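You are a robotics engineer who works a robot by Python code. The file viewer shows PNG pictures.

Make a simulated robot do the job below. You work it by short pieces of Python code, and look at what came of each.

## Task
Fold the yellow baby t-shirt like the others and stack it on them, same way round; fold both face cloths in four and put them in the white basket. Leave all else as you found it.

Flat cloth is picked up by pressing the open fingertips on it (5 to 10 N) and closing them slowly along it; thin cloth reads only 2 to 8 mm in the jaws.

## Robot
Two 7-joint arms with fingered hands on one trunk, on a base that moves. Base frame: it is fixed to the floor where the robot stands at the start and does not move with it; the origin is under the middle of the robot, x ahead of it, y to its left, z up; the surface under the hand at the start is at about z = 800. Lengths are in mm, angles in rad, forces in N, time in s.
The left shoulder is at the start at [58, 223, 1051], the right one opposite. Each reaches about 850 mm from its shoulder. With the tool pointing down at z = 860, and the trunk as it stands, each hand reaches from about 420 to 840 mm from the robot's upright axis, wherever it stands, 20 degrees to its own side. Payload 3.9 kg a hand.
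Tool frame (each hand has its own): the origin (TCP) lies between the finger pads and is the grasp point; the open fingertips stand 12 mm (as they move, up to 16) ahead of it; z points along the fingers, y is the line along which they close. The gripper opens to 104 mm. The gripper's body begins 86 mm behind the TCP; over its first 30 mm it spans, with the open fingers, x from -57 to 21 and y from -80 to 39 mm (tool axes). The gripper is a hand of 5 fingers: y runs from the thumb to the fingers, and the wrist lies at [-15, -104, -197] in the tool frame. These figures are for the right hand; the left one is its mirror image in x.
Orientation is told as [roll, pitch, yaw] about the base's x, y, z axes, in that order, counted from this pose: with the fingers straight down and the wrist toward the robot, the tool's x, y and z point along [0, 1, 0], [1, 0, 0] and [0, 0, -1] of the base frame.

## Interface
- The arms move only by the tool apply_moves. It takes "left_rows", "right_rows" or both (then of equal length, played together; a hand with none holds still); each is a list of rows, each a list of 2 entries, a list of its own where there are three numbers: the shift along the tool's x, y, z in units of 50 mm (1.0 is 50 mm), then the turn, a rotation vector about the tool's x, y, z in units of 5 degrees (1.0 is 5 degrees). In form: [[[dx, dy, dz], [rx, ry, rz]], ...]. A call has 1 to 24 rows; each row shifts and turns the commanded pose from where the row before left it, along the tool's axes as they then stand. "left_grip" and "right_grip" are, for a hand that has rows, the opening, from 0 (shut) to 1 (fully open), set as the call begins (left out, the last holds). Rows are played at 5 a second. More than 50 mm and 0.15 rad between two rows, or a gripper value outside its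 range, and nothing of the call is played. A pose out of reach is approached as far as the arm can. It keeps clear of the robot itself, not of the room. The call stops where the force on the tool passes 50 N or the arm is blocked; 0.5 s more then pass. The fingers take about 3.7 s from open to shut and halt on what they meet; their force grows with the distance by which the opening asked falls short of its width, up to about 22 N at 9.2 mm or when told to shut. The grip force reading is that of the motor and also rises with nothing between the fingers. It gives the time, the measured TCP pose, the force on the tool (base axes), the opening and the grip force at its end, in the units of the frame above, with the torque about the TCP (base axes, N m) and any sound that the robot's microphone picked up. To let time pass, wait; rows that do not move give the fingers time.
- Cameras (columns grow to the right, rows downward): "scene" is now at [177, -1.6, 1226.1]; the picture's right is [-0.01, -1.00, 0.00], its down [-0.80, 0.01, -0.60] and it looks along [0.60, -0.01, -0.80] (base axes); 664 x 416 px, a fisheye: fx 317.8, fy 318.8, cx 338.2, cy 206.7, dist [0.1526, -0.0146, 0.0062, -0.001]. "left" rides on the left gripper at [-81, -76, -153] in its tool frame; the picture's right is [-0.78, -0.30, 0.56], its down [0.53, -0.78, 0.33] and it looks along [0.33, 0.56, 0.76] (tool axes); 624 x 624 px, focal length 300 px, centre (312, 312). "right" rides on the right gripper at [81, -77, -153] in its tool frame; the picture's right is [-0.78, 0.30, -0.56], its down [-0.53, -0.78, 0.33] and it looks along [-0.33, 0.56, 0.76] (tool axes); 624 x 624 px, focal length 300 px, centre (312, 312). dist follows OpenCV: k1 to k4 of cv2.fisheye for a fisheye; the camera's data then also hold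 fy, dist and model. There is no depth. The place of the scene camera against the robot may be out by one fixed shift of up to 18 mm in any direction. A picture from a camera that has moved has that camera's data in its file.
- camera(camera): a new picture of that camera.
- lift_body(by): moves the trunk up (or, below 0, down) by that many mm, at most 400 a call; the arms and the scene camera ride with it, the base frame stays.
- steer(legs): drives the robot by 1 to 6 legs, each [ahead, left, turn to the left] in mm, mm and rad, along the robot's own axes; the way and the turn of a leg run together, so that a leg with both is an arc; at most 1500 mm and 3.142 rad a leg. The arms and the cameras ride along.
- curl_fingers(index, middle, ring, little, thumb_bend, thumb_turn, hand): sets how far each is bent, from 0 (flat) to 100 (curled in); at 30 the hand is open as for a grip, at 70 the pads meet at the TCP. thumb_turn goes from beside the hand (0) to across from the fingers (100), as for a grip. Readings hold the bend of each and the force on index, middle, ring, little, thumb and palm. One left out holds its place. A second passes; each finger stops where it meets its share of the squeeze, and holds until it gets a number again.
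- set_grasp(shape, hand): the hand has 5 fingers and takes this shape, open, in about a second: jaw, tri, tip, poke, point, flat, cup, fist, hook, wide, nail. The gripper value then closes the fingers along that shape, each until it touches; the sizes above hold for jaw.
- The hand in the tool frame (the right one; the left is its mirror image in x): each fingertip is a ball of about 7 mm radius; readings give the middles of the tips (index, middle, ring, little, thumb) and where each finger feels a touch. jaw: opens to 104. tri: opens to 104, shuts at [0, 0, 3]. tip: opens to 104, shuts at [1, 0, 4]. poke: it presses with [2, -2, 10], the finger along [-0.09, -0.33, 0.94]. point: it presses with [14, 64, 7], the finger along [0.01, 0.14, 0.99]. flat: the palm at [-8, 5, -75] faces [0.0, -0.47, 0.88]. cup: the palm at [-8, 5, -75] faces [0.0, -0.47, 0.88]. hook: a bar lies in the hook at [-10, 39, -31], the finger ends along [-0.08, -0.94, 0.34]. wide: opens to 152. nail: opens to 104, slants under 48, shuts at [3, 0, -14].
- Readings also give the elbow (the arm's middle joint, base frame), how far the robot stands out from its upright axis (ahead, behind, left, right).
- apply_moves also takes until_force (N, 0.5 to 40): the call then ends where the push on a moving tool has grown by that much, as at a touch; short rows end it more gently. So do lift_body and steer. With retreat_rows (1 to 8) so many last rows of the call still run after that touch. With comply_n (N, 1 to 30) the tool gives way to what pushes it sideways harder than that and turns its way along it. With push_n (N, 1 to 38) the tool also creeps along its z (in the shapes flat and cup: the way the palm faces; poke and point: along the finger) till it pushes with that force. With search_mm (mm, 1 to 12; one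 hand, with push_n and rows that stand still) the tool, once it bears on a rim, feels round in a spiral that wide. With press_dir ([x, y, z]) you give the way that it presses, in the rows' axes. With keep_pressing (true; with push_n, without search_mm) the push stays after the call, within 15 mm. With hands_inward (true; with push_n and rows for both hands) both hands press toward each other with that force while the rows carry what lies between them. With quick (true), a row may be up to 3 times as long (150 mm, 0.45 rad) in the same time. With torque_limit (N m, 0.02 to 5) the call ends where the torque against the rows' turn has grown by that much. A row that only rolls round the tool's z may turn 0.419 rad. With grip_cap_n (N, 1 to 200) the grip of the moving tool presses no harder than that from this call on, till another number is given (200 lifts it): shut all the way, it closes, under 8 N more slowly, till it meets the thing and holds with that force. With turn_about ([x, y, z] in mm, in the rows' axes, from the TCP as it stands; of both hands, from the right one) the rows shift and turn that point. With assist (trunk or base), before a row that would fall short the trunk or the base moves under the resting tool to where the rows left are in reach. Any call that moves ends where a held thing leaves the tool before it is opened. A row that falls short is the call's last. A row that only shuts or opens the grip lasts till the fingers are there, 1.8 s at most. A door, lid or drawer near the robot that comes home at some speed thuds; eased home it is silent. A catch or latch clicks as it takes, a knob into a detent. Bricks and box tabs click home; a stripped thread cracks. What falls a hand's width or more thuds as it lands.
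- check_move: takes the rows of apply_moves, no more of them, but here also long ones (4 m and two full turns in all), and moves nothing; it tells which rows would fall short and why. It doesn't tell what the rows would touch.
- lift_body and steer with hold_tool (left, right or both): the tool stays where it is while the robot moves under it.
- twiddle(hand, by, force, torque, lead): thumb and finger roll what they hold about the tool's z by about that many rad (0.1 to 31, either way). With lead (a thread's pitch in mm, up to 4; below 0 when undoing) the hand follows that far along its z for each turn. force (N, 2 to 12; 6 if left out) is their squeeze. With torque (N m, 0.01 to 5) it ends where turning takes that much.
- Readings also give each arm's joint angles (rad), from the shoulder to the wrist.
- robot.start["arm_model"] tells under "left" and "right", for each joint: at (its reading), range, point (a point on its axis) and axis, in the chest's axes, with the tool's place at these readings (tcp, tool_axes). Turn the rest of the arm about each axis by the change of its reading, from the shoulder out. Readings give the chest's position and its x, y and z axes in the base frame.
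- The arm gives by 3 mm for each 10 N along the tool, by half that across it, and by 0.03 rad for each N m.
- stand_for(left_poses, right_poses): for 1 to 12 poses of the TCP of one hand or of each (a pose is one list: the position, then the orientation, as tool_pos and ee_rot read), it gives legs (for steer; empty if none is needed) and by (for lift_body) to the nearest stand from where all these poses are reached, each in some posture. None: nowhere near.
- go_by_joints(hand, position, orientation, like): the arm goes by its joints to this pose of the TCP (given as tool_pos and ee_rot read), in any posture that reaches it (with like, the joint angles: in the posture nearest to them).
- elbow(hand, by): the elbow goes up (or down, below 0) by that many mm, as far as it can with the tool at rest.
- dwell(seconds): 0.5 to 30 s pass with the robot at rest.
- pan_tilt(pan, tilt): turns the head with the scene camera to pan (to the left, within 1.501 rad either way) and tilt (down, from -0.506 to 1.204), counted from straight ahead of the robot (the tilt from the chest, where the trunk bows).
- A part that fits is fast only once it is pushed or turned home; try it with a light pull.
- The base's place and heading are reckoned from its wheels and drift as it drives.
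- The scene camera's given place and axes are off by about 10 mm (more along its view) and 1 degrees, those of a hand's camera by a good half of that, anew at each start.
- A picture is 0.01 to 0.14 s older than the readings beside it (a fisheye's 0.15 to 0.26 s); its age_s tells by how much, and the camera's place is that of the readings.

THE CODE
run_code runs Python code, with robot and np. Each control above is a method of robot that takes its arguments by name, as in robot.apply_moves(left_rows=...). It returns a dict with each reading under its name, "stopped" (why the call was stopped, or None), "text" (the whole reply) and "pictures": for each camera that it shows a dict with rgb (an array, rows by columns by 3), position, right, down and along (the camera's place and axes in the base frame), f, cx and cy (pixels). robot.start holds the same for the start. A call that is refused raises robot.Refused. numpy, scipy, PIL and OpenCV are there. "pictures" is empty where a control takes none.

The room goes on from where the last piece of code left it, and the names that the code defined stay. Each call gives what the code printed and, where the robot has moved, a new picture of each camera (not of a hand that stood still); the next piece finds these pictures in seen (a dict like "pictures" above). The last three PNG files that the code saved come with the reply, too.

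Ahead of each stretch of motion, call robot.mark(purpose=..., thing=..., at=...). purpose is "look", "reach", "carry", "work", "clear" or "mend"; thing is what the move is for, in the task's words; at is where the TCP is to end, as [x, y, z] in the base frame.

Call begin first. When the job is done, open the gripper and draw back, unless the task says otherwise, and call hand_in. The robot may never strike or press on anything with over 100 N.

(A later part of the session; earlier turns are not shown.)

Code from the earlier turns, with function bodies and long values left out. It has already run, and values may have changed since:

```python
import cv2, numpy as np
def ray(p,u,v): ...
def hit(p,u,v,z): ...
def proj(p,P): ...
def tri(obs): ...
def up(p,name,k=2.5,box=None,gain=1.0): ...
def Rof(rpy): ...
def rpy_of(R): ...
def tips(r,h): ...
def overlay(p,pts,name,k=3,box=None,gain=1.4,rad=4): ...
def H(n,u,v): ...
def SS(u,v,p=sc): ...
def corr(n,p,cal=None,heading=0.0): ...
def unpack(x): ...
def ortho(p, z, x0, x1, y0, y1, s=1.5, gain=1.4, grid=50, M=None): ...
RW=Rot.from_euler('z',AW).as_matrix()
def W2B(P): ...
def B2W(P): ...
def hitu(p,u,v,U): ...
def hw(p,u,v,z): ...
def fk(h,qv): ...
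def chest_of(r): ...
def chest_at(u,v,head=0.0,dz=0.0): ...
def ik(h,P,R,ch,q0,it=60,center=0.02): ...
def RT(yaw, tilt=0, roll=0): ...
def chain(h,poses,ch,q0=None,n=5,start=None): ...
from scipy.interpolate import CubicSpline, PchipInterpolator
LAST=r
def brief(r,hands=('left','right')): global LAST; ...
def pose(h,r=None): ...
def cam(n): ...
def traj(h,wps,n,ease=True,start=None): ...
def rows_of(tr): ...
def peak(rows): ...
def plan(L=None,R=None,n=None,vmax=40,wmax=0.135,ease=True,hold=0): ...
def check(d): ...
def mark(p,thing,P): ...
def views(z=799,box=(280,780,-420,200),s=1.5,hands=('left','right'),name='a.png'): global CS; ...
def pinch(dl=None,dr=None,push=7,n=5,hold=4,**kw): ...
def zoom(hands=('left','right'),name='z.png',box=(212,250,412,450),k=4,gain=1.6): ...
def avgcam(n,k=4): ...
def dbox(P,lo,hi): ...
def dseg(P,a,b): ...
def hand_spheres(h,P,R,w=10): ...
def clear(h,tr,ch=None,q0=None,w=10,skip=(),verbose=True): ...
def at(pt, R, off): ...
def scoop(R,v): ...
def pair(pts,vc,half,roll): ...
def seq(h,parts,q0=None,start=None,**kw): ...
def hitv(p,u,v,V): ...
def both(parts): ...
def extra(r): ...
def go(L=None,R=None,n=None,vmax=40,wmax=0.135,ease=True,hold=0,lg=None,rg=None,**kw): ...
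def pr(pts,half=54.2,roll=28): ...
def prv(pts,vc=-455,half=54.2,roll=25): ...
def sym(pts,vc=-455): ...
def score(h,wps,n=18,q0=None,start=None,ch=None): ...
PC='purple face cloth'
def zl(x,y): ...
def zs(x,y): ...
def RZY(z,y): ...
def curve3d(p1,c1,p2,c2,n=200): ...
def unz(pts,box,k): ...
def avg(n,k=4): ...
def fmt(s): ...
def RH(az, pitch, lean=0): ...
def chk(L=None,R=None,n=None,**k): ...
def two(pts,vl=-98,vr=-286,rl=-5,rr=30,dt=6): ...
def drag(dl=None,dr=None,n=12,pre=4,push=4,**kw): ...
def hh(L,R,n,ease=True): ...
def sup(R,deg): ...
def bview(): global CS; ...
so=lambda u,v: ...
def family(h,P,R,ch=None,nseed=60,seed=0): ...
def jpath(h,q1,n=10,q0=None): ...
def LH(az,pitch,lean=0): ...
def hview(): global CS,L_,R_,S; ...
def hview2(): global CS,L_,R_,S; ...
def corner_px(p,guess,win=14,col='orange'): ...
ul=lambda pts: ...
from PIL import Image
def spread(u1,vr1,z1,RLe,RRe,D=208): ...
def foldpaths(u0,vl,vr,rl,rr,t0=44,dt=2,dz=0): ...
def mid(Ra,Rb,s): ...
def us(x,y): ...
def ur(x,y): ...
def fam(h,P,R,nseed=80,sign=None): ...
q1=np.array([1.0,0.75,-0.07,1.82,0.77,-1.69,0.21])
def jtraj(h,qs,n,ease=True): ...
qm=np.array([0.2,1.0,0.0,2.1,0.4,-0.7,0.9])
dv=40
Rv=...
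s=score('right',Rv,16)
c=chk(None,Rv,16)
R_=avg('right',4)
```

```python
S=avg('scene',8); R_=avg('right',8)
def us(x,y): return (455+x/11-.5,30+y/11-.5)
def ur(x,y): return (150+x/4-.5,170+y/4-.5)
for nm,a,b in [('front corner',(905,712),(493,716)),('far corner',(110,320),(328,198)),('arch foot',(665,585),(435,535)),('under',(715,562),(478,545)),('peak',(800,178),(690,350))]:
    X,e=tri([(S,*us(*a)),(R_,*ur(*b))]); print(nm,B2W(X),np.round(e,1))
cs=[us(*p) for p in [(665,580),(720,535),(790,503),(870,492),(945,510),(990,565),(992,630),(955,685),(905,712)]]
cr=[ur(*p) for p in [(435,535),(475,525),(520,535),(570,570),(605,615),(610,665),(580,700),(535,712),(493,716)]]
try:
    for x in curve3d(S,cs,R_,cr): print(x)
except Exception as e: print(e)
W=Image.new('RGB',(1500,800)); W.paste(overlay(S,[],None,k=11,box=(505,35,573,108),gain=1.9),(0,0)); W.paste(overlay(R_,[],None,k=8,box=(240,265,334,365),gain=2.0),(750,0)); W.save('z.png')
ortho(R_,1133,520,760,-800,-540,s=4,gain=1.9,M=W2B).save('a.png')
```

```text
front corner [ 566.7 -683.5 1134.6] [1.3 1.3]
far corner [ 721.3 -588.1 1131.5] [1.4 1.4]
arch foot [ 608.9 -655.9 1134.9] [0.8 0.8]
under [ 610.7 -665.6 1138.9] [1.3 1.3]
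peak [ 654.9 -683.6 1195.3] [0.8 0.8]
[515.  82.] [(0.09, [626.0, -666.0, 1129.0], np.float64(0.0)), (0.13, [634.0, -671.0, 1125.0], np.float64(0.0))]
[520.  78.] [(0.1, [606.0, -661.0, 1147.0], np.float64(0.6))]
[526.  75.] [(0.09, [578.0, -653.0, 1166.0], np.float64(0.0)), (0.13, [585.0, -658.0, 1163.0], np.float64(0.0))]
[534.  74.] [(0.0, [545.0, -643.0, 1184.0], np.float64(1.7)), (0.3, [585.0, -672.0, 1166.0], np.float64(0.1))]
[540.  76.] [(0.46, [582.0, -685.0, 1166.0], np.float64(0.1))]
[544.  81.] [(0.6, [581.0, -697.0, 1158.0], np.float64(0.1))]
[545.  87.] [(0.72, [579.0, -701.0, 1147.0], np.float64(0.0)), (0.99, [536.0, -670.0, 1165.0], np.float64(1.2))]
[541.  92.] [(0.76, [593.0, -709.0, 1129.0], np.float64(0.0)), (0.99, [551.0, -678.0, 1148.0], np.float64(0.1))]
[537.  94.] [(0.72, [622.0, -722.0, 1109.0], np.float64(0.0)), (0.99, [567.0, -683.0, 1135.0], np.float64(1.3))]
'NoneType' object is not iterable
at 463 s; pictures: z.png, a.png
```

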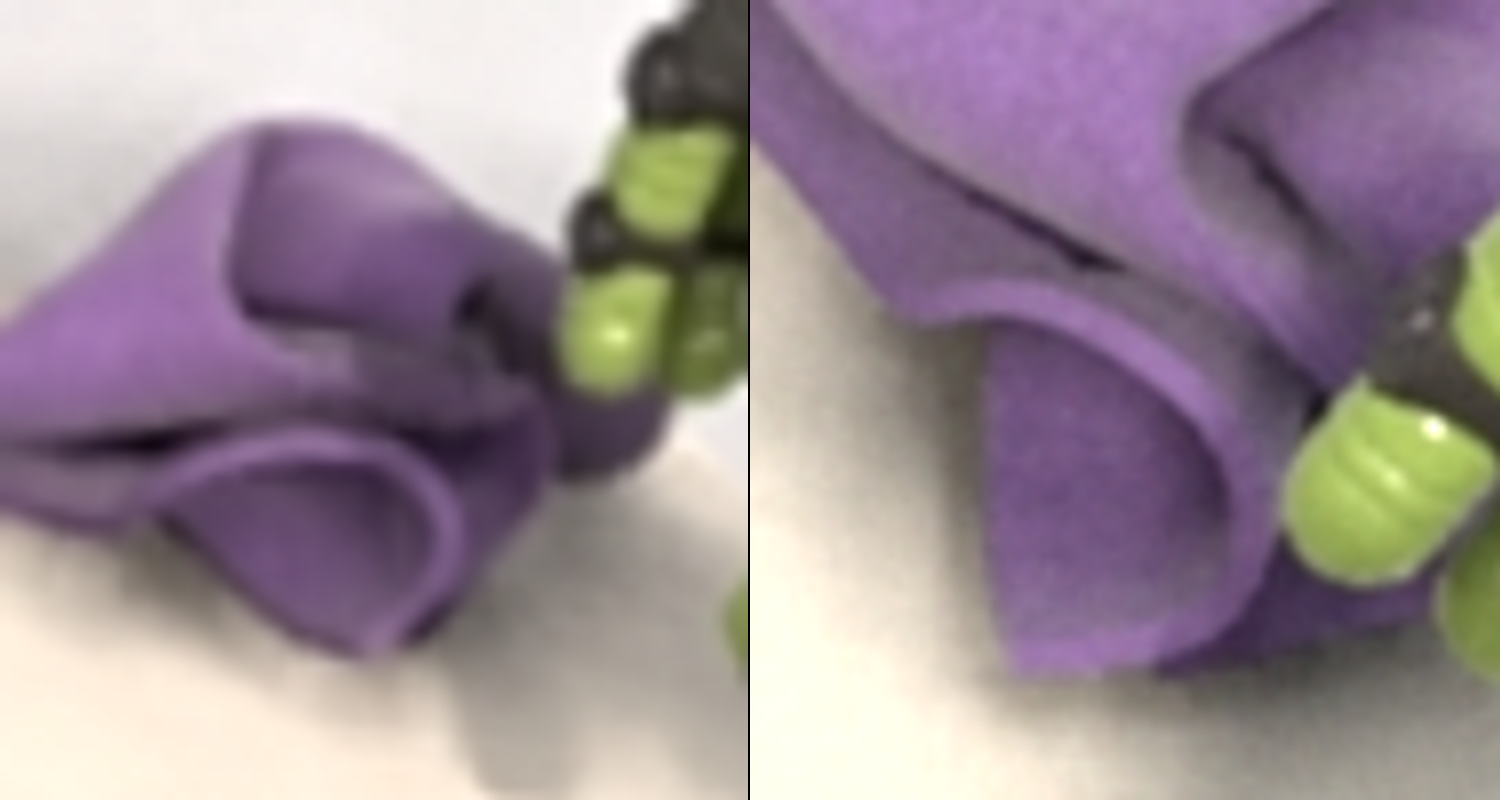

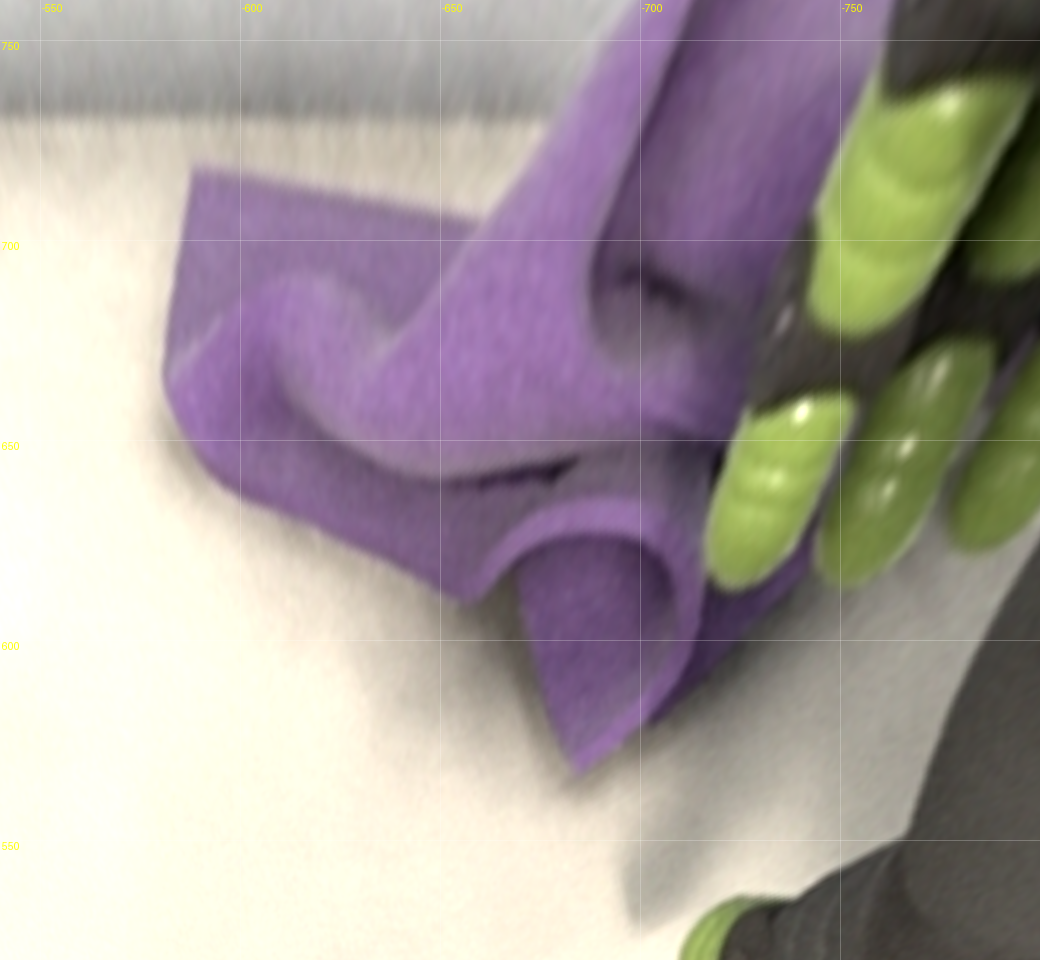

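```python
for az,p in ((0,50),(10,50),(15,45),(-10,50)):
    Rp=RH(az,p,0)
    w=[([530,-680,1190],mid(pose('right')[1],Rp,.6)),([560,-675,1165],Rp),([588,-672,1140],Rp)]
    s=score('right',w,14); print(az,p,fmt(s),chk(None,w,14))
    w2=[([560,-660,1230],Rp),([440,-560,1290],mid(Rp,RT(8,38,-12),.4)),([450,-300,1200],RT(8,38,-12))]
    print('     ',fmt(score('right',w2,20,q0=s[4],start=(np.array(w[-1][0],float),Rp))))
```

```text
0 50 ([4.2, 0.16, 0.04, 0.0], [1.19, 0.6, -0.67, 1.52, 0.16, -1.87, 1.98]) every row is in reach
      ([5.9, 0.15, 0.0, 0.1], [2.14, 0.27, -1.82, 2.05, 0.71, -1.6, 1.73])
10 50 ([3.6, 0.14, 0.15, 0.0], [1.13, 0.66, -0.6, 1.58, 0.25, -1.76, 1.85]) every row is in reach
      ([5.3, 0.16, 0.01, 0.0], [2.01, 0.29, -1.7, 2.05, 0.64, -1.68, 1.62])
15 45 ([3.4, 0.14, 0.27, 0.0], [1.03, 0.69, -0.49, 1.66, 0.26, -1.64, 1.82]) every row is in reach
      ([5.0, 0.13, 0.02, 0.0], [1.92, 0.3, -1.61, 2.05, 0.58, -1.73, 1.54])
-10 50 ([5.6, 0.25, 0.0, 0.1], [1.39, 0.64, -1.01, 1.43, 0.35, -1.93, 2.28]) every row is in reach
      ([5.8, 0.17, 0.01, 0.0], [2.28, 0.22, -1.96, 2.05, 0.8, -1.49, 1.84])
at 463 s; pictures: scene
```

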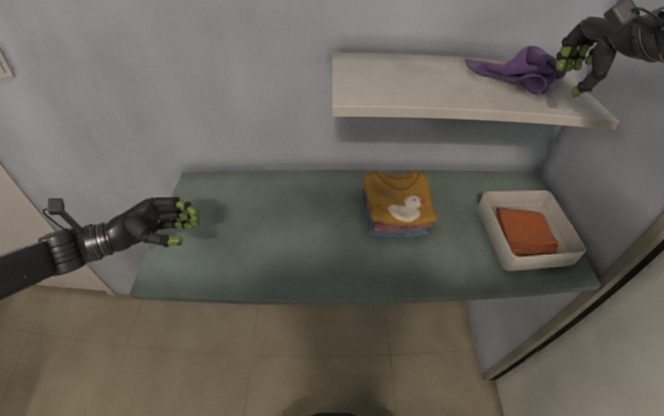

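```python
r=robot.set_grasp(shape='tip',hand='right'); brief(r,['right']); print(r['right_fingertips']); print([l for l in r['text'].split('\n') if l.startswith('right_')])
R_=avg('right',3); overlay(R_,[],'z.png',k=3,box=(150,170,520,500),gain=1.7)
```

```text
t 463.6 stopped: None {}
  right W [ 500.2 -682.6 1204.1] z [0.34, -0.01, -0.94] y [0.94, 0.0, 0.34] F [-0.5 -0.  -0.1] w 103.0 gf 0.2 ff [0.1, 0.1, 0.0, 0.1, 0.0, 0.0] elb [ 136. -806. 1154.] q [1.154, 1.054, -0.476, 1.796, 0.995, -1.421, 0.426]
[[1.5, 58.3, 2.6], [-9.5, -4.9, -44.8], [-25.3, -6.2, -52.7], [-36.5, -9.0, -58.1], [0.1, -58.6, 2.3]]
['right_tool_pos: [624.1, -571.5, 1204.1]', 'right_ee_rot: [-0.009, -0.346, 0.201]', 'right_contact_force: [-0.5, -0.1, -0.1]', 'right_wrist_torque: [0.02, -0.04, -0.01]', 'right_grip_width: 103.0', 'right_finger_force: 0.2', 'right_shape: tip', 'right_bend: [30.0, 91.0, 94.0, 94.0, 33.0, 97.0]', 'right_finger forces: [0.1, 0.1, 0.0, 0.1, 0.0, 0.0]', 'right_fingertips: [[1.5, 58.3, 2.6], [-9.5, -4.9, -44.8], [-25.3, -6.2, -52.7], [-36.5, -9.0, -58.1], [0.1, -58.6, 2.3]]', 'right_joint angles: [1.154, 1.054, -0.476, 1.796, 0.995, -1.421, 0.426]', 'right_elbow: [291.0, -764.0, 1154.0]']
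at 464 s; pictures: scene, right, z.png
```

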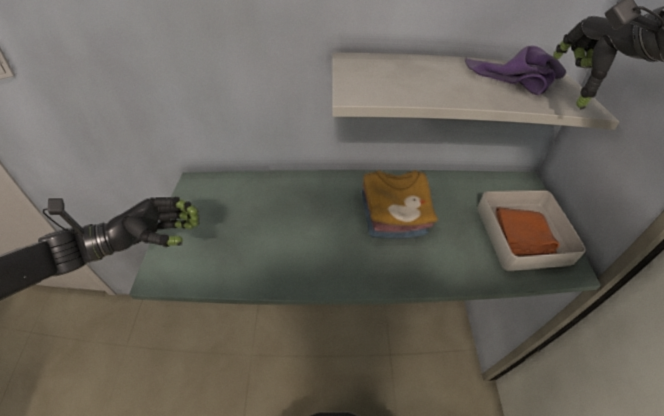

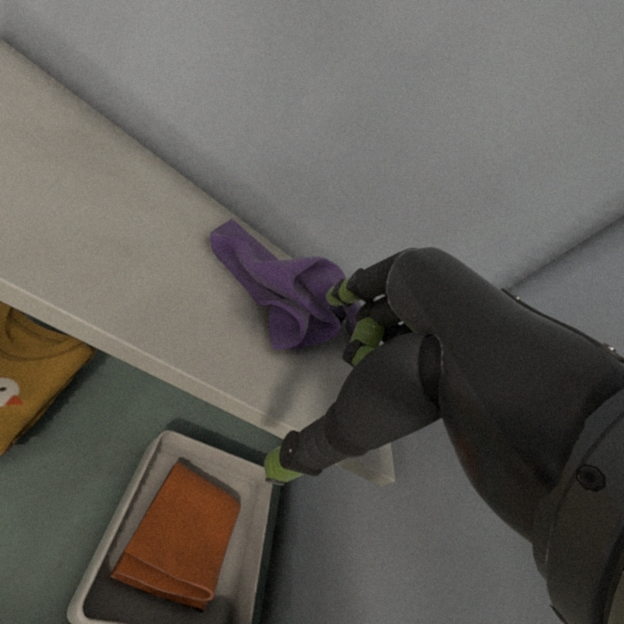

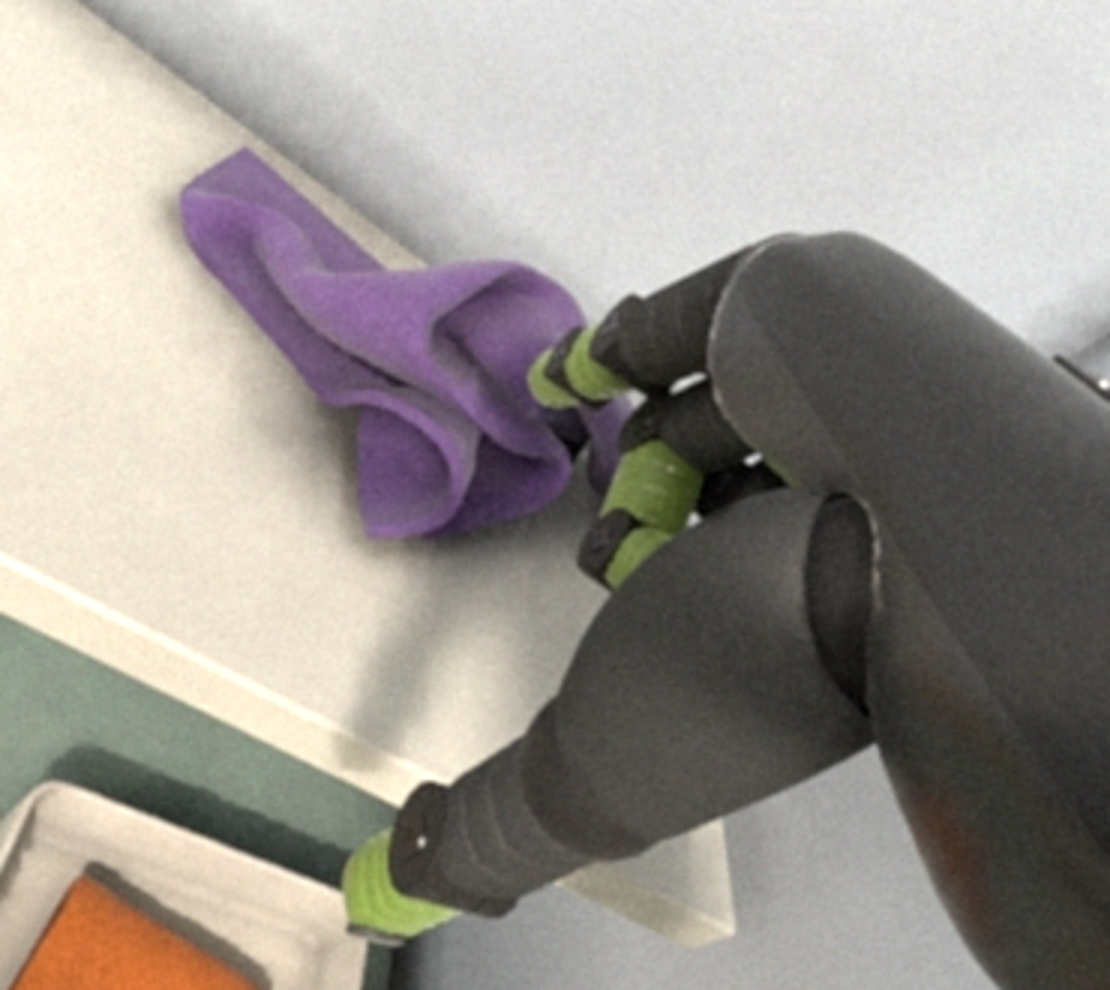

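```python
RP=RH(14,48,4)
w=[([522,-684,1195],mid(pose('right')[1],RP,.6)),([555,-682,1162],RP)]
s=score('right',w,14); print(fmt(s)); seq('right',[(w,14)],w=40); c=chk(None,w,14); print(c)
assert c.startswith('every')
r=go(None,w,n=14,hold=1,rg=26); print(r['right_fingertips'])
R_=avg('right',6); S=avg('scene',6)
W=Image.new('RGB',(1500,800)); W.paste(overlay(S,[],None,k=7.5,box=(490,10,590,116),gain=1.9),(0,0)); W.paste(overlay(R_,[W2B([592.6,-693,1134]),W2B([567,-684,1134])],None,k=5,box=(240,270,390,430),gain=2.0),(750,0)); W.save('z.png')
```

```text
([3.0, 0.12, 0.27, 0.0], [1.05, 0.76, -0.48, 1.77, 0.32, -1.74, 1.74])
right ik (np.float64(0.0), 14) margin (np.float64(0.27), 'j6', 14) {'shelf': (37, 'thb2', 14)} elbow end [ 191. -745. 1099.]
    q [1.05, 0.76, -0.48, 1.77, 0.32, -1.74, 1.74]
every row is in reach
t 467.7 stopped: None {}
  right W [ 554.5 -681.9 1161.3] z [0.65, 0.16, -0.74] y [0.29, -0.96, 0.04] F [-0.5  0.3 -0.3] w 24.0 gf 0.0 ff [0.0, 0.1, 0.0, 0.0, 0.0, 0.0] elb [ 191. -745. 1097.] q [1.04, 0.759, -0.464, 1.777, 0.325, -1.744, 1.74]
[[0.4, 19.1, 3.9], [-9.9, -3.8, -46.8], [-25.4, -7.2, -55.3], [-35.6, -7.5, -62.6], [-0.4, -20.9, 3.0]]
at 468 s; pictures: scene, right, z.png
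```

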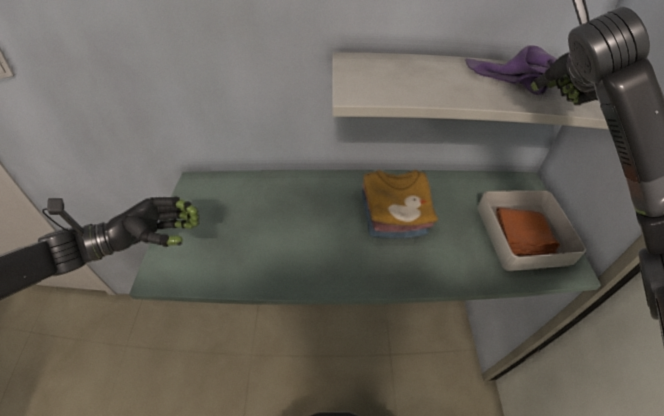

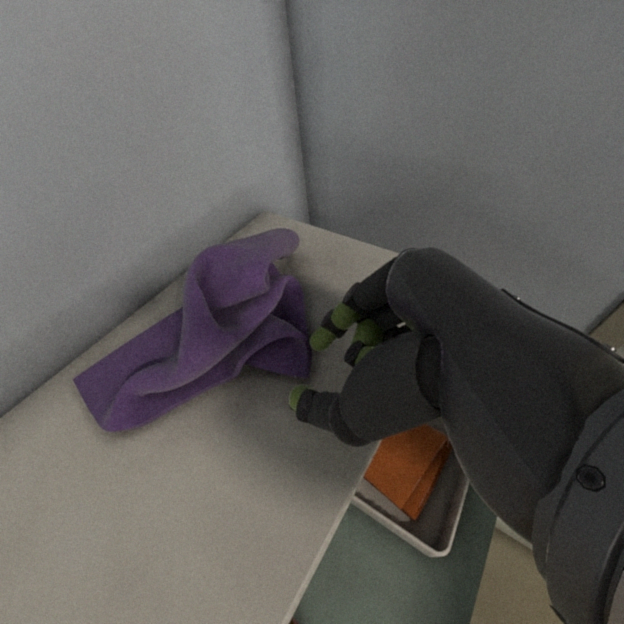

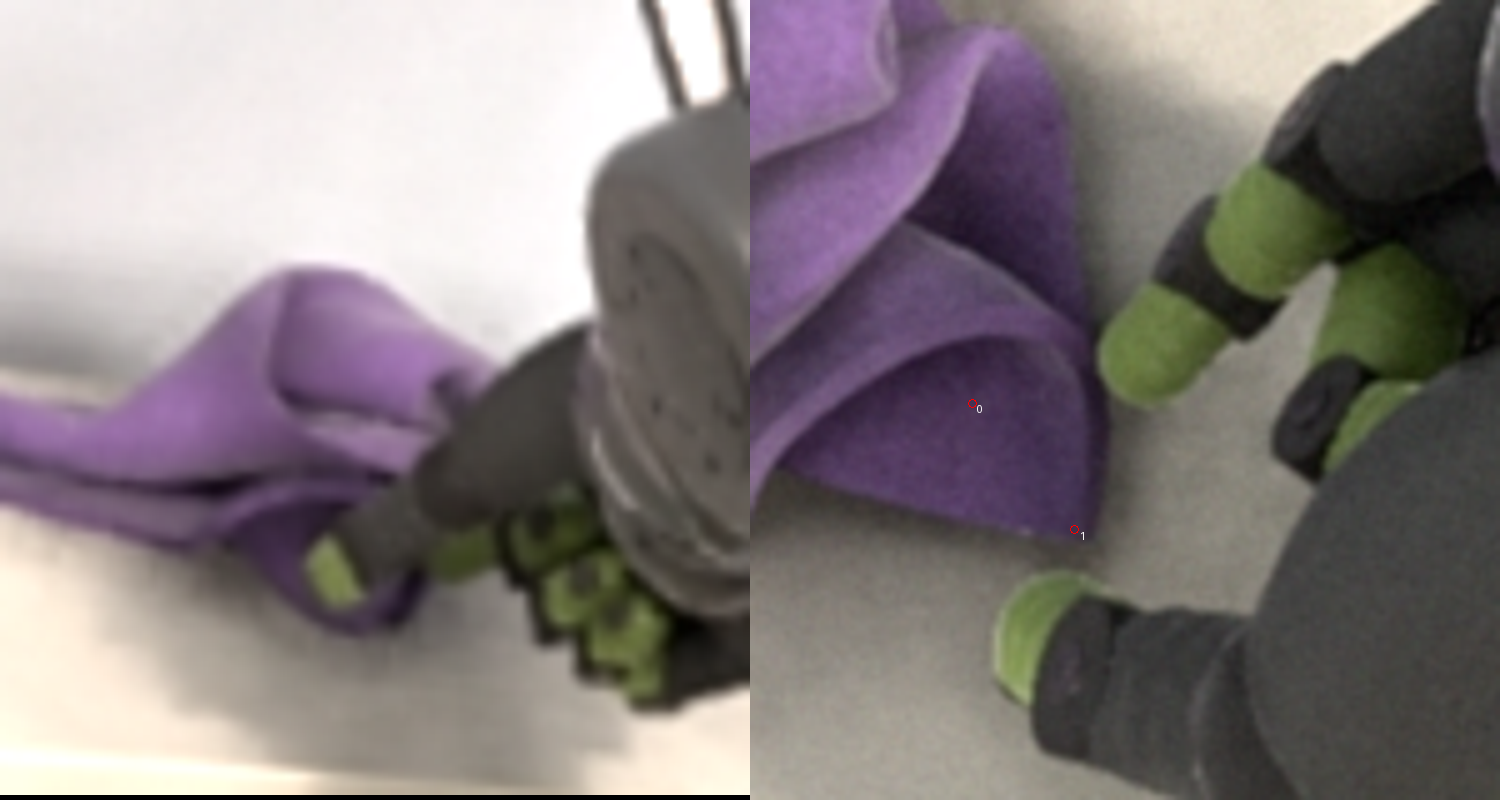

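```python
RP=RH(10,47,4); Rw=RW.T@RP
def tcp_for_index(p,y=21): return np.array(p,float)-Rw@np.array([0.4,y,3.9])
w=[(tcp_for_index(p),RP) for p in ([570,-687,1155],[586,-689,1149],[594,-702,1148],[595,-706,1143])]
print([x[0] for x in w]); c=chk(None,w,10); print(c,fmt(score('right',w,10)))
assert c.startswith('every')
r=go(None,w,n=10,hold=1,rg=29)
def sview(pts=[]):
    global R_,S
    R_=avg('right',6); S=avg('scene',6)
    W=Image.new('RGB',(1500,800)); W.paste(overlay(S,[],None,k=7.5,box=(490,10,590,116),gain=1.9),(0,0)); W.paste(overlay(R_,pts,None,k=5,box=(240,280,390,440),gain=2.2),(750,0)); W.save('z.png')
sview([W2B([567,-684,1134])])
```

```text
[array([ 562.4, -667.1, 1156.6]), array([ 578.4, -669.1, 1150.6]), array([ 586.4, -682.1, 1149.6]), array([ 587.4, -686.1, 1144.6])]
every row is in reach ([0.8, 0.03, 0.23, 0.0], [1.08, 0.71, -0.55, 1.64, 0.25, -1.67, 1.81])
t 469.9 stopped: None {}
  right W [ 587.8 -686.1 1144.9] z [0.68, 0.12, -0.73] y [0.23, -0.97, 0.05] F [-0.8  0.5  0.4] w 28.2 gf 0.0 ff [0.0, 0.0, 0.0, 0.0, 0.1, 0.1] elb [ 206. -727. 1093.] q [1.054, 0.691, -0.51, 1.648, 0.216, -1.674, 1.784]
at 470 s; pictures: scene, right, z.png
```

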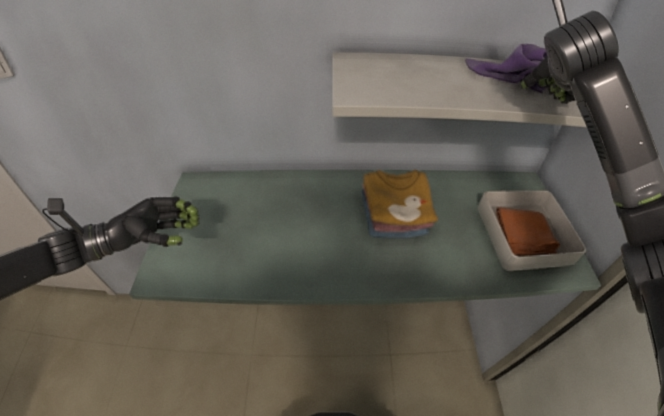

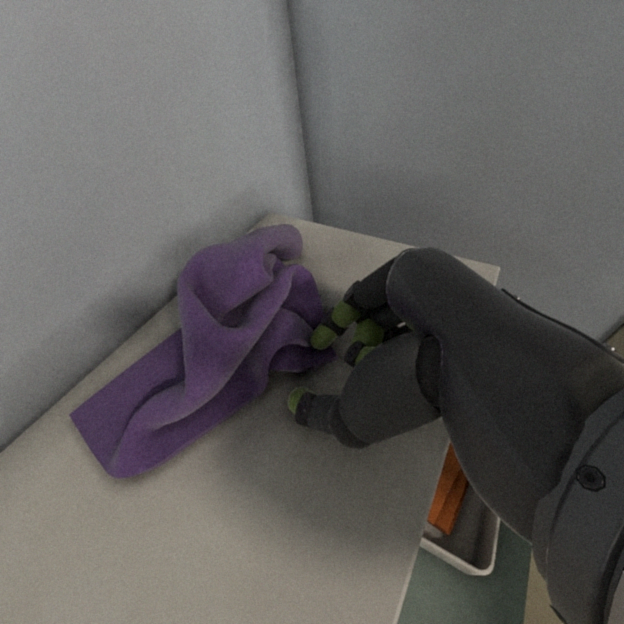

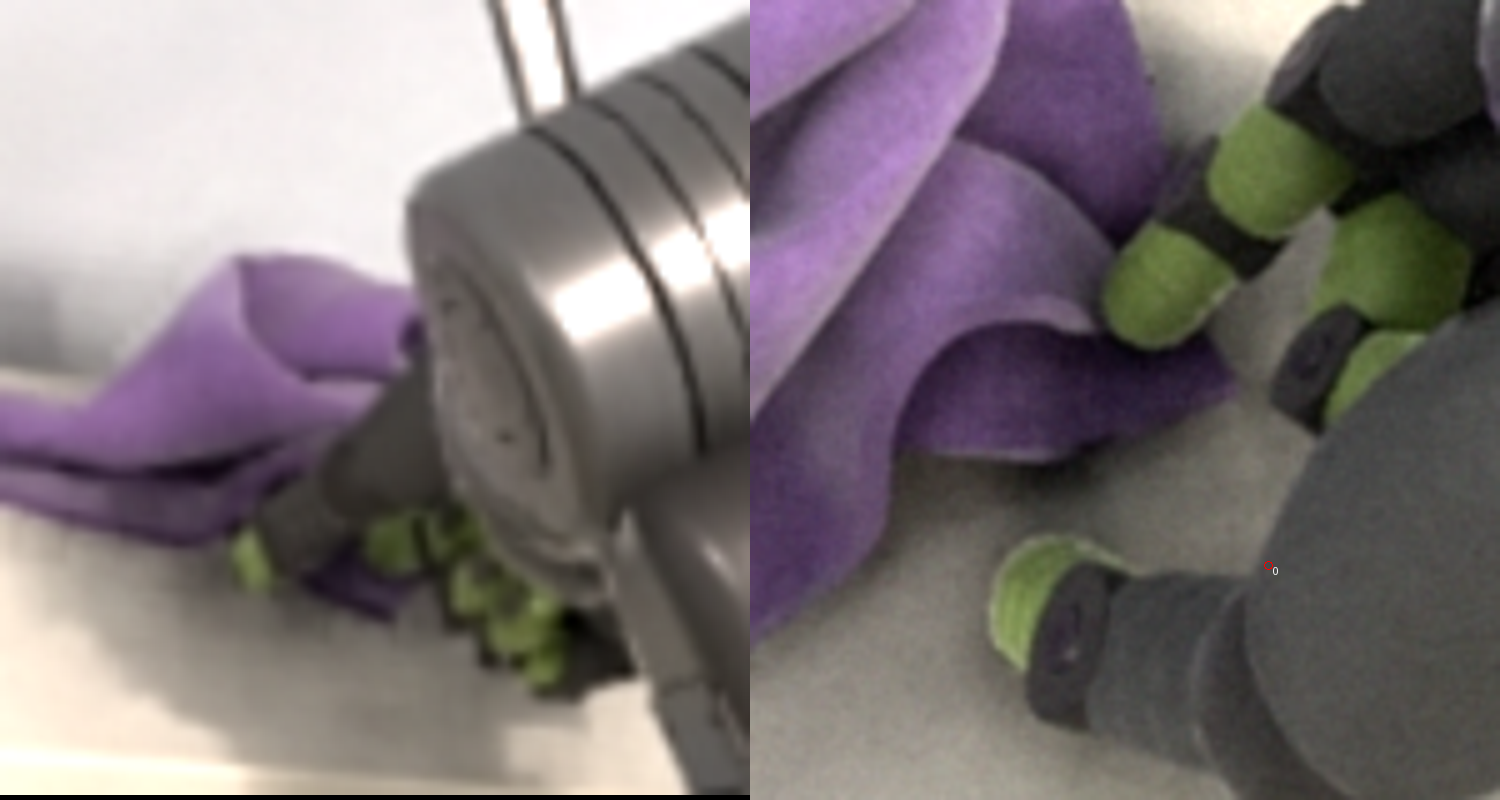

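```python
R_=avg('right',12); S=avg('scene',8)
def ur(x,y): return (240+(x-750)/5-.5,280+y/5-.5)
def us(x,y): return (490+x/7.5-.5,10+y/7.5-.5)
X,e=tri([(S,*us(398,620)),(R_,*ur(1238,392))]); print(B2W(X),e)
for p in [(1238,392),(1060,455),(900,450),(1205,325),(1100,330),(1020,310),(920,370),(890,500)]: print(p,hw(R_,*ur(*p),1134),hw(R_,*ur(*p),1150))
P,R=pose('right'); print([ (P+RW.T@R@np.array(t)).round(1) for t in LAST['right_fingertips']])
overlay(R_,[],'z.png',k=12,box=(255,295,365,395),gain=3.0)
```

```text
[ 582.2 -703.8 1133.3] [0.5318433784407679, 0.5318433784407306]
(1238, 392) [ 581.7 -703.9 1134. ] [ 576.4 -695.7 1150. ]
(1060, 455) [ 597.9 -685.  1134. ] [ 591.1 -678.5 1150. ]
(900, 450) [ 617.5 -675.8 1134. ] [ 608.8 -670.1 1150. ]
(1205, 325) [ 590.7 -711.3 1134. ] [ 584.6 -702.4 1150. ]
(1100, 330) [ 603.4 -704.1 1134. ] [ 596.  -695.8 1150. ]
(1020, 310) [ 615.3 -701.9 1134. ] [ 606.9 -693.8 1150. ]
(920, 370) [ 622.4 -687.2 1134. ] [ 613.3 -680.5 1150. ]
(890, 500) [ 614.3 -669.2 1134. ] [ 605.9 -664.2 1150. ]
[array([ 595.5, -706.1, 1143.4]), array([ 548.4, -689.9, 1172. ]), array([ 531. , -690.7, 1167.4]), array([ 518.8, -693.3, 1165.7]), array([ 584.2, -662.9, 1142.1])]
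at 470 s; pictures: z.png
```

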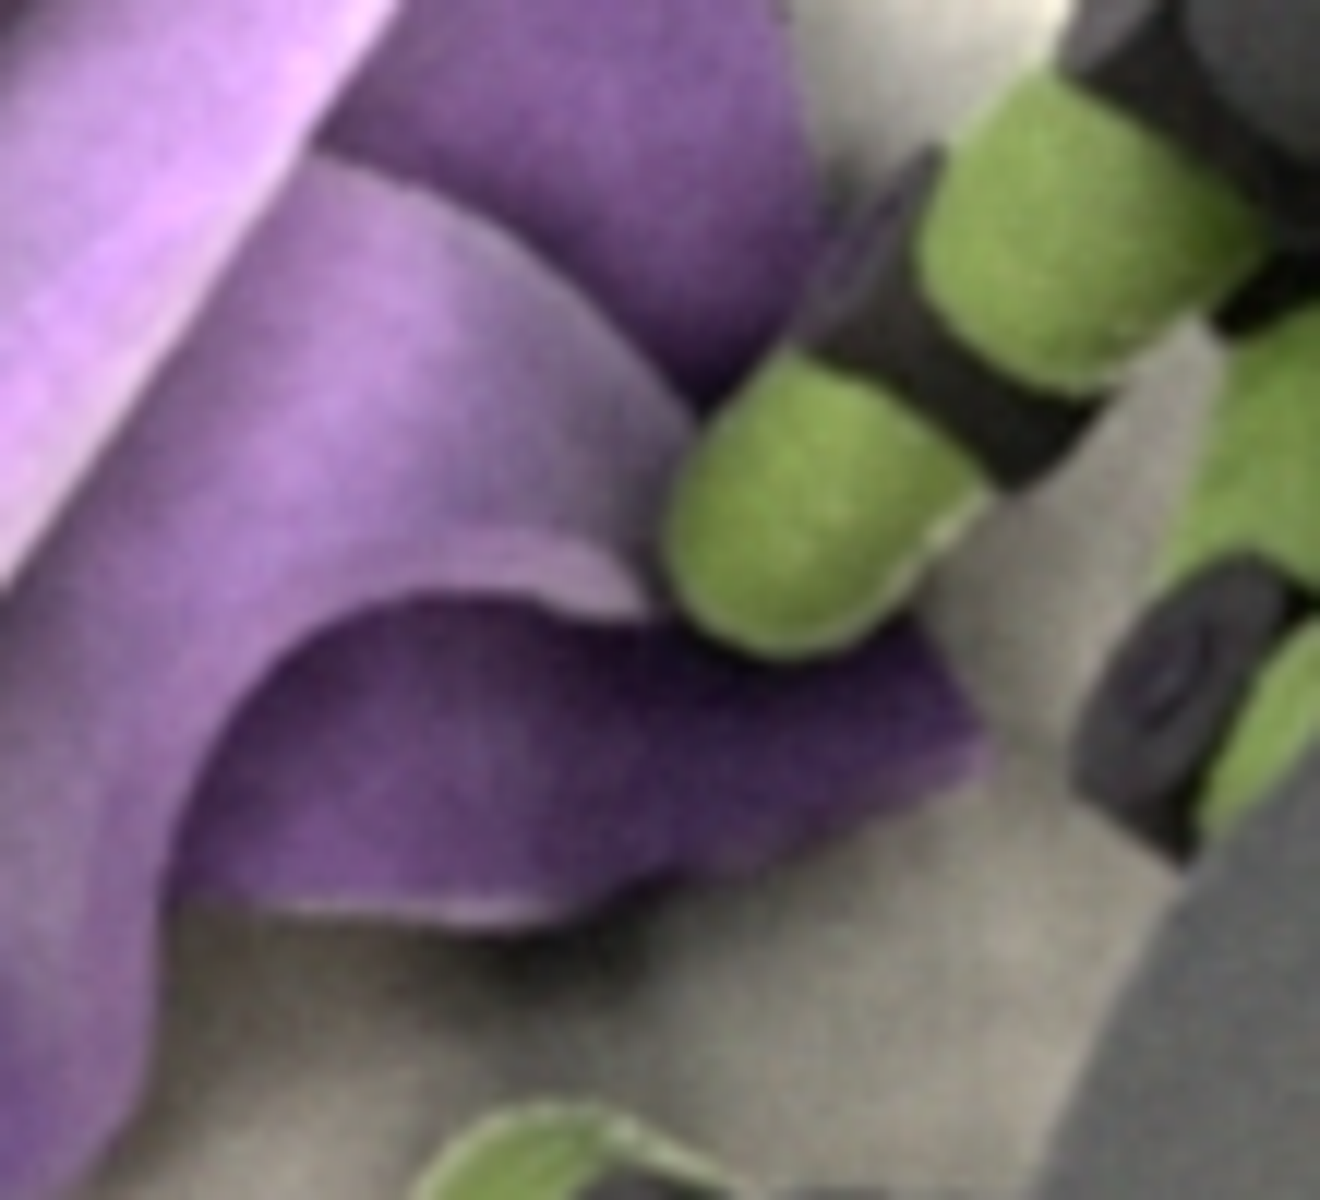

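```python
RA=RH(18,32,35)
w=[([576,-686,1153],RP),([555,-700,1172],mid(RP,RA,.6)),([548,-704,1176],RA)]
s=score('right',w,9); print(fmt(s)); seq('right',[(w,9)],w=20); c=chk(None,w,9); print(c)
assert c.startswith('every')
mark('mend',PC,[595,-700,1158])
r=go(None,w,n=9,hold=1,rg=20)
sview([W2B([582,-704,1133])])
```

```text
([2.4, 0.13, 0.3, 0.0], [0.64, 1.09, -0.32, 1.92, 0.32, -0.91, 1.63])
right ik (np.float64(0.0), 9) margin (np.float64(0.3), 'j6', 1) {'shelf': (20, 'thb2', 0), 'side': (57, 'elbow', 9)} elbow end [  80. -813. 1093.]
    q [0.64, 1.09, -0.32, 1.92, 0.32, -0.91, 1.63]
every row is in reach
t 472.9 stopped: None {}
  right W [ 548.1 -704.8 1175.3] z [0.8, 0.26, -0.53] y [0.54, -0.69, 0.48] F [-0.5 -0.1 -0.4] w 19.8 gf 0.3 ff [0.1, 0.0, 0.0, 0.1, 0.0, 0.1] elb [  80. -814. 1094.] q [0.642, 1.094, -0.325, 1.927, 0.328, -0.916, 1.632]
at 473 s; pictures: scene, right, z.png
```

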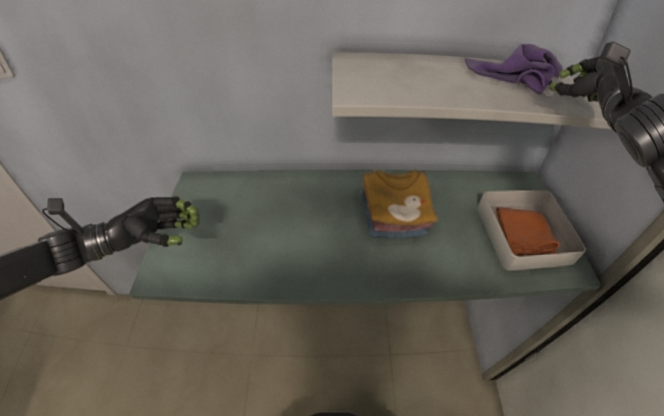

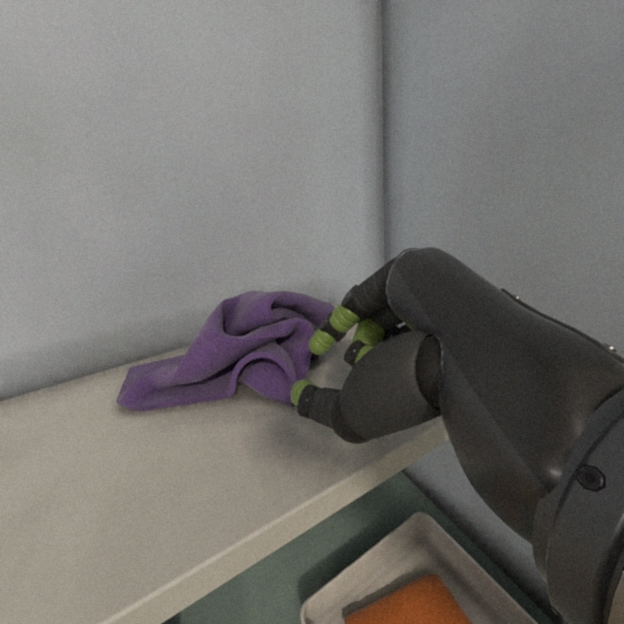

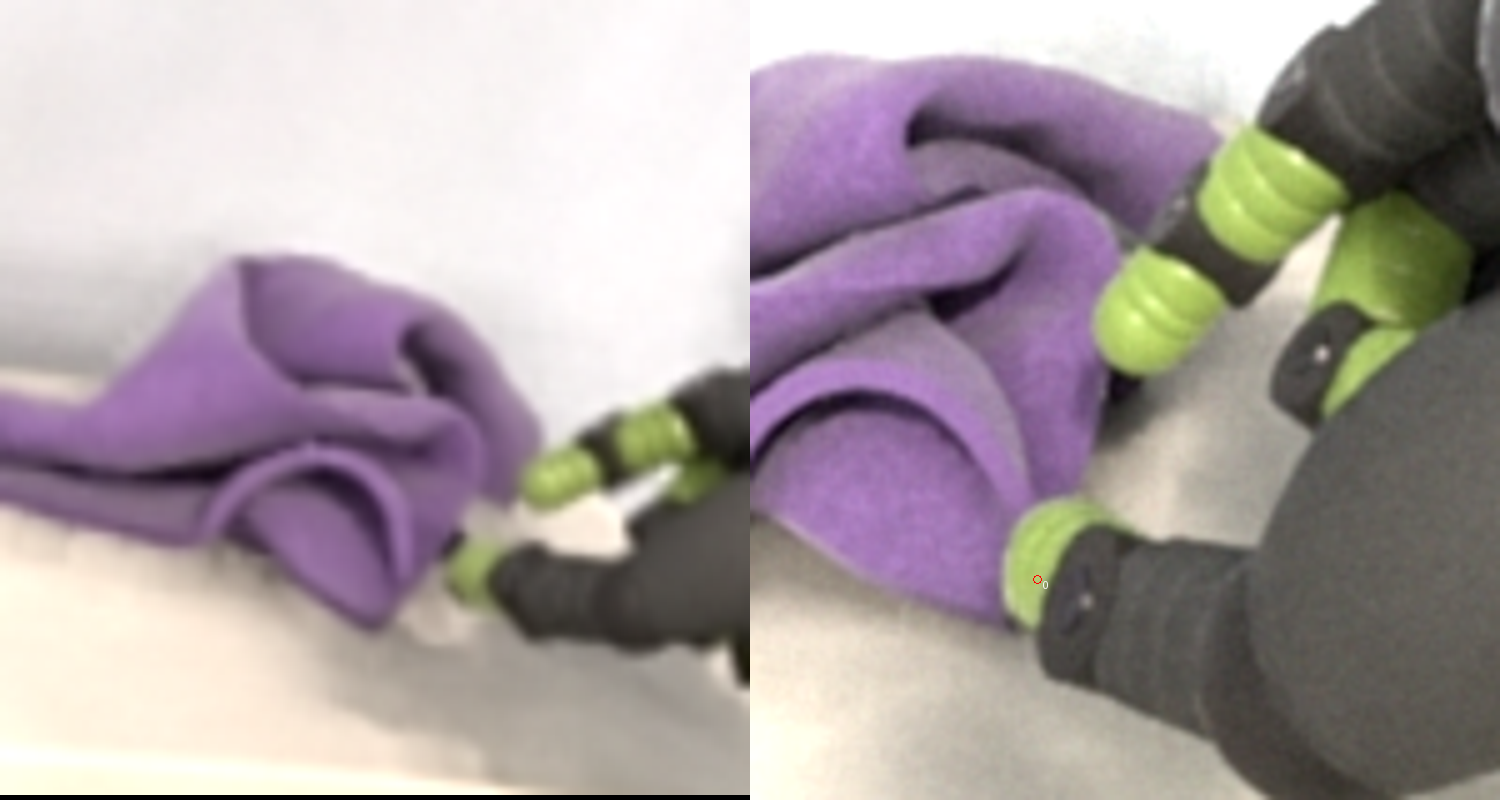

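```python
print(B2W(R_['position']))
cs=[us(*p) for p in [(205,535),(240,485),(285,462),(330,458),(375,480),(400,520),(402,565),(375,628)]]
cr=[ur(*p) for p in [(715,520),(735,450),(755,420),(800,385),(860,375),(920,395),(975,445),(1010,495),(1030,560),(1015,632)]]
curve3d(S,cs,R_,cr)
W=Image.new('RGB',(1500,800)); W.paste(overlay(S,[],None,k=15,box=(508,55,558,108),gain=1.9),(0,0)); W.paste(overlay(R_,[],None,k=8,box=(220,325,314,425),gain=2.0),(750,0)); W.save('z.png')
```

```text
[ 404.3 -638.7 1275.4]
[517.  81.] [(0.0, [623.0, -666.0, 1135.0], np.float64(1.7)), (0.49, [720.0, -729.0, 1091.0], np.float64(0.1))]
[522.  74.] [(0.12, [621.0, -670.0, 1149.0], np.float64(0.1)), (0.36, [666.0, -700.0, 1130.0], np.float64(0.0))]
[528.  71.] [(0.29, [624.0, -683.0, 1155.0], np.float64(0.1))]
[534.  71.] [(0.17, [582.0, -667.0, 1174.0], np.float64(0.0)), (0.33, [604.0, -682.0, 1165.0], np.float64(0.0))]
[540.  74.] [(0.0, [547.0, -656.0, 1184.0], np.float64(0.6)), (0.47, [598.0, -693.0, 1163.0], np.float64(0.1))]
[543.  79.] [(0.61, [590.0, -699.0, 1157.0], np.float64(0.1))]
[543.  85.] [(0.74, [589.0, -704.0, 1145.0], np.float64(0.0))]
[540.  93.] [(0.91, [591.0, -705.0, 1126.0], np.float64(0.0))]
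at 473 s; pictures: z.png
```

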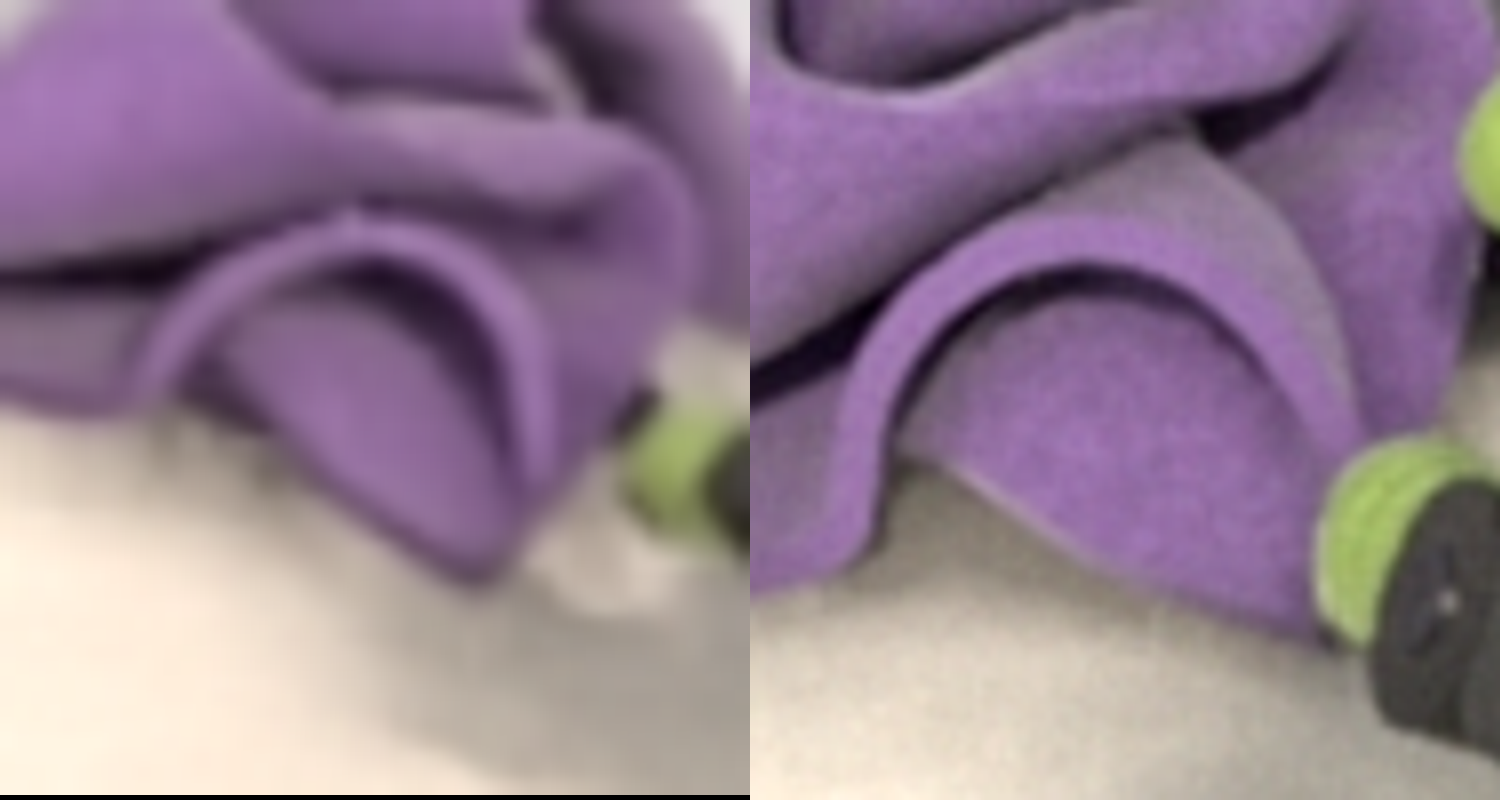

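```python
RA=RH(-14,30,45); Rw=RW.T@RA
T1=np.array([603.5,-711,1160.5]); d=np.array([np.cos(np.radians(-35)),np.sin(np.radians(-35)),-.2]); T0=T1-30*d
th=lambda T:T+Rw@np.array([-.4,-18,3]); ix=lambda T:T+Rw@np.array([.4,17,3.9])
pts=[th(T0),th(T1-14*d),th(T1),ix(T0),ix(T1-14*d),ix(T1)]; print(np.round(pts))
W=Image.new('RGB',(1500,800)); W.paste(overlay(S,[W2B(p) for p in pts],None,k=15,box=(508,55,558,108),gain=1.9),(0,0)); W.paste(overlay(R_,[W2B(p) for p in pts],None,k=8,box=(220,325,314,425),gain=2.0),(750,0)); W.save('z.png')
w=[([560,-690,1173],mid(pose('right')[1],RA,.7)),(T0,RA),(T1,RA)]
print(fmt(score('right',w,12))); seq('right',[(w,12)],w=20); print(chk(None,w,12))
```

```text
[[ 578. -681. 1154.]
 [ 591. -690. 1151.]
 [ 603. -698. 1148.]
 [ 585. -707. 1175.]
 [ 598. -717. 1172.]
 [ 610. -725. 1169.]]
([2.5, 0.08, 0.55, 0.0], [0.87, 0.72, -0.56, 1.7, -0.35, -1.31, 1.72])
right ik (np.float64(0.0), 12) margin (np.float64(0.55), 'j4', 4) {'shelf': (15, 'thb2', 12), 'side': (57, 'elbow', 0)} elbow end [ 175. -733. 1054.]
    q [0.87, 0.72, -0.56, 1.7, -0.35, -1.31, 1.72]
every row is in reach
at 473 s; pictures: scene, z.png
```

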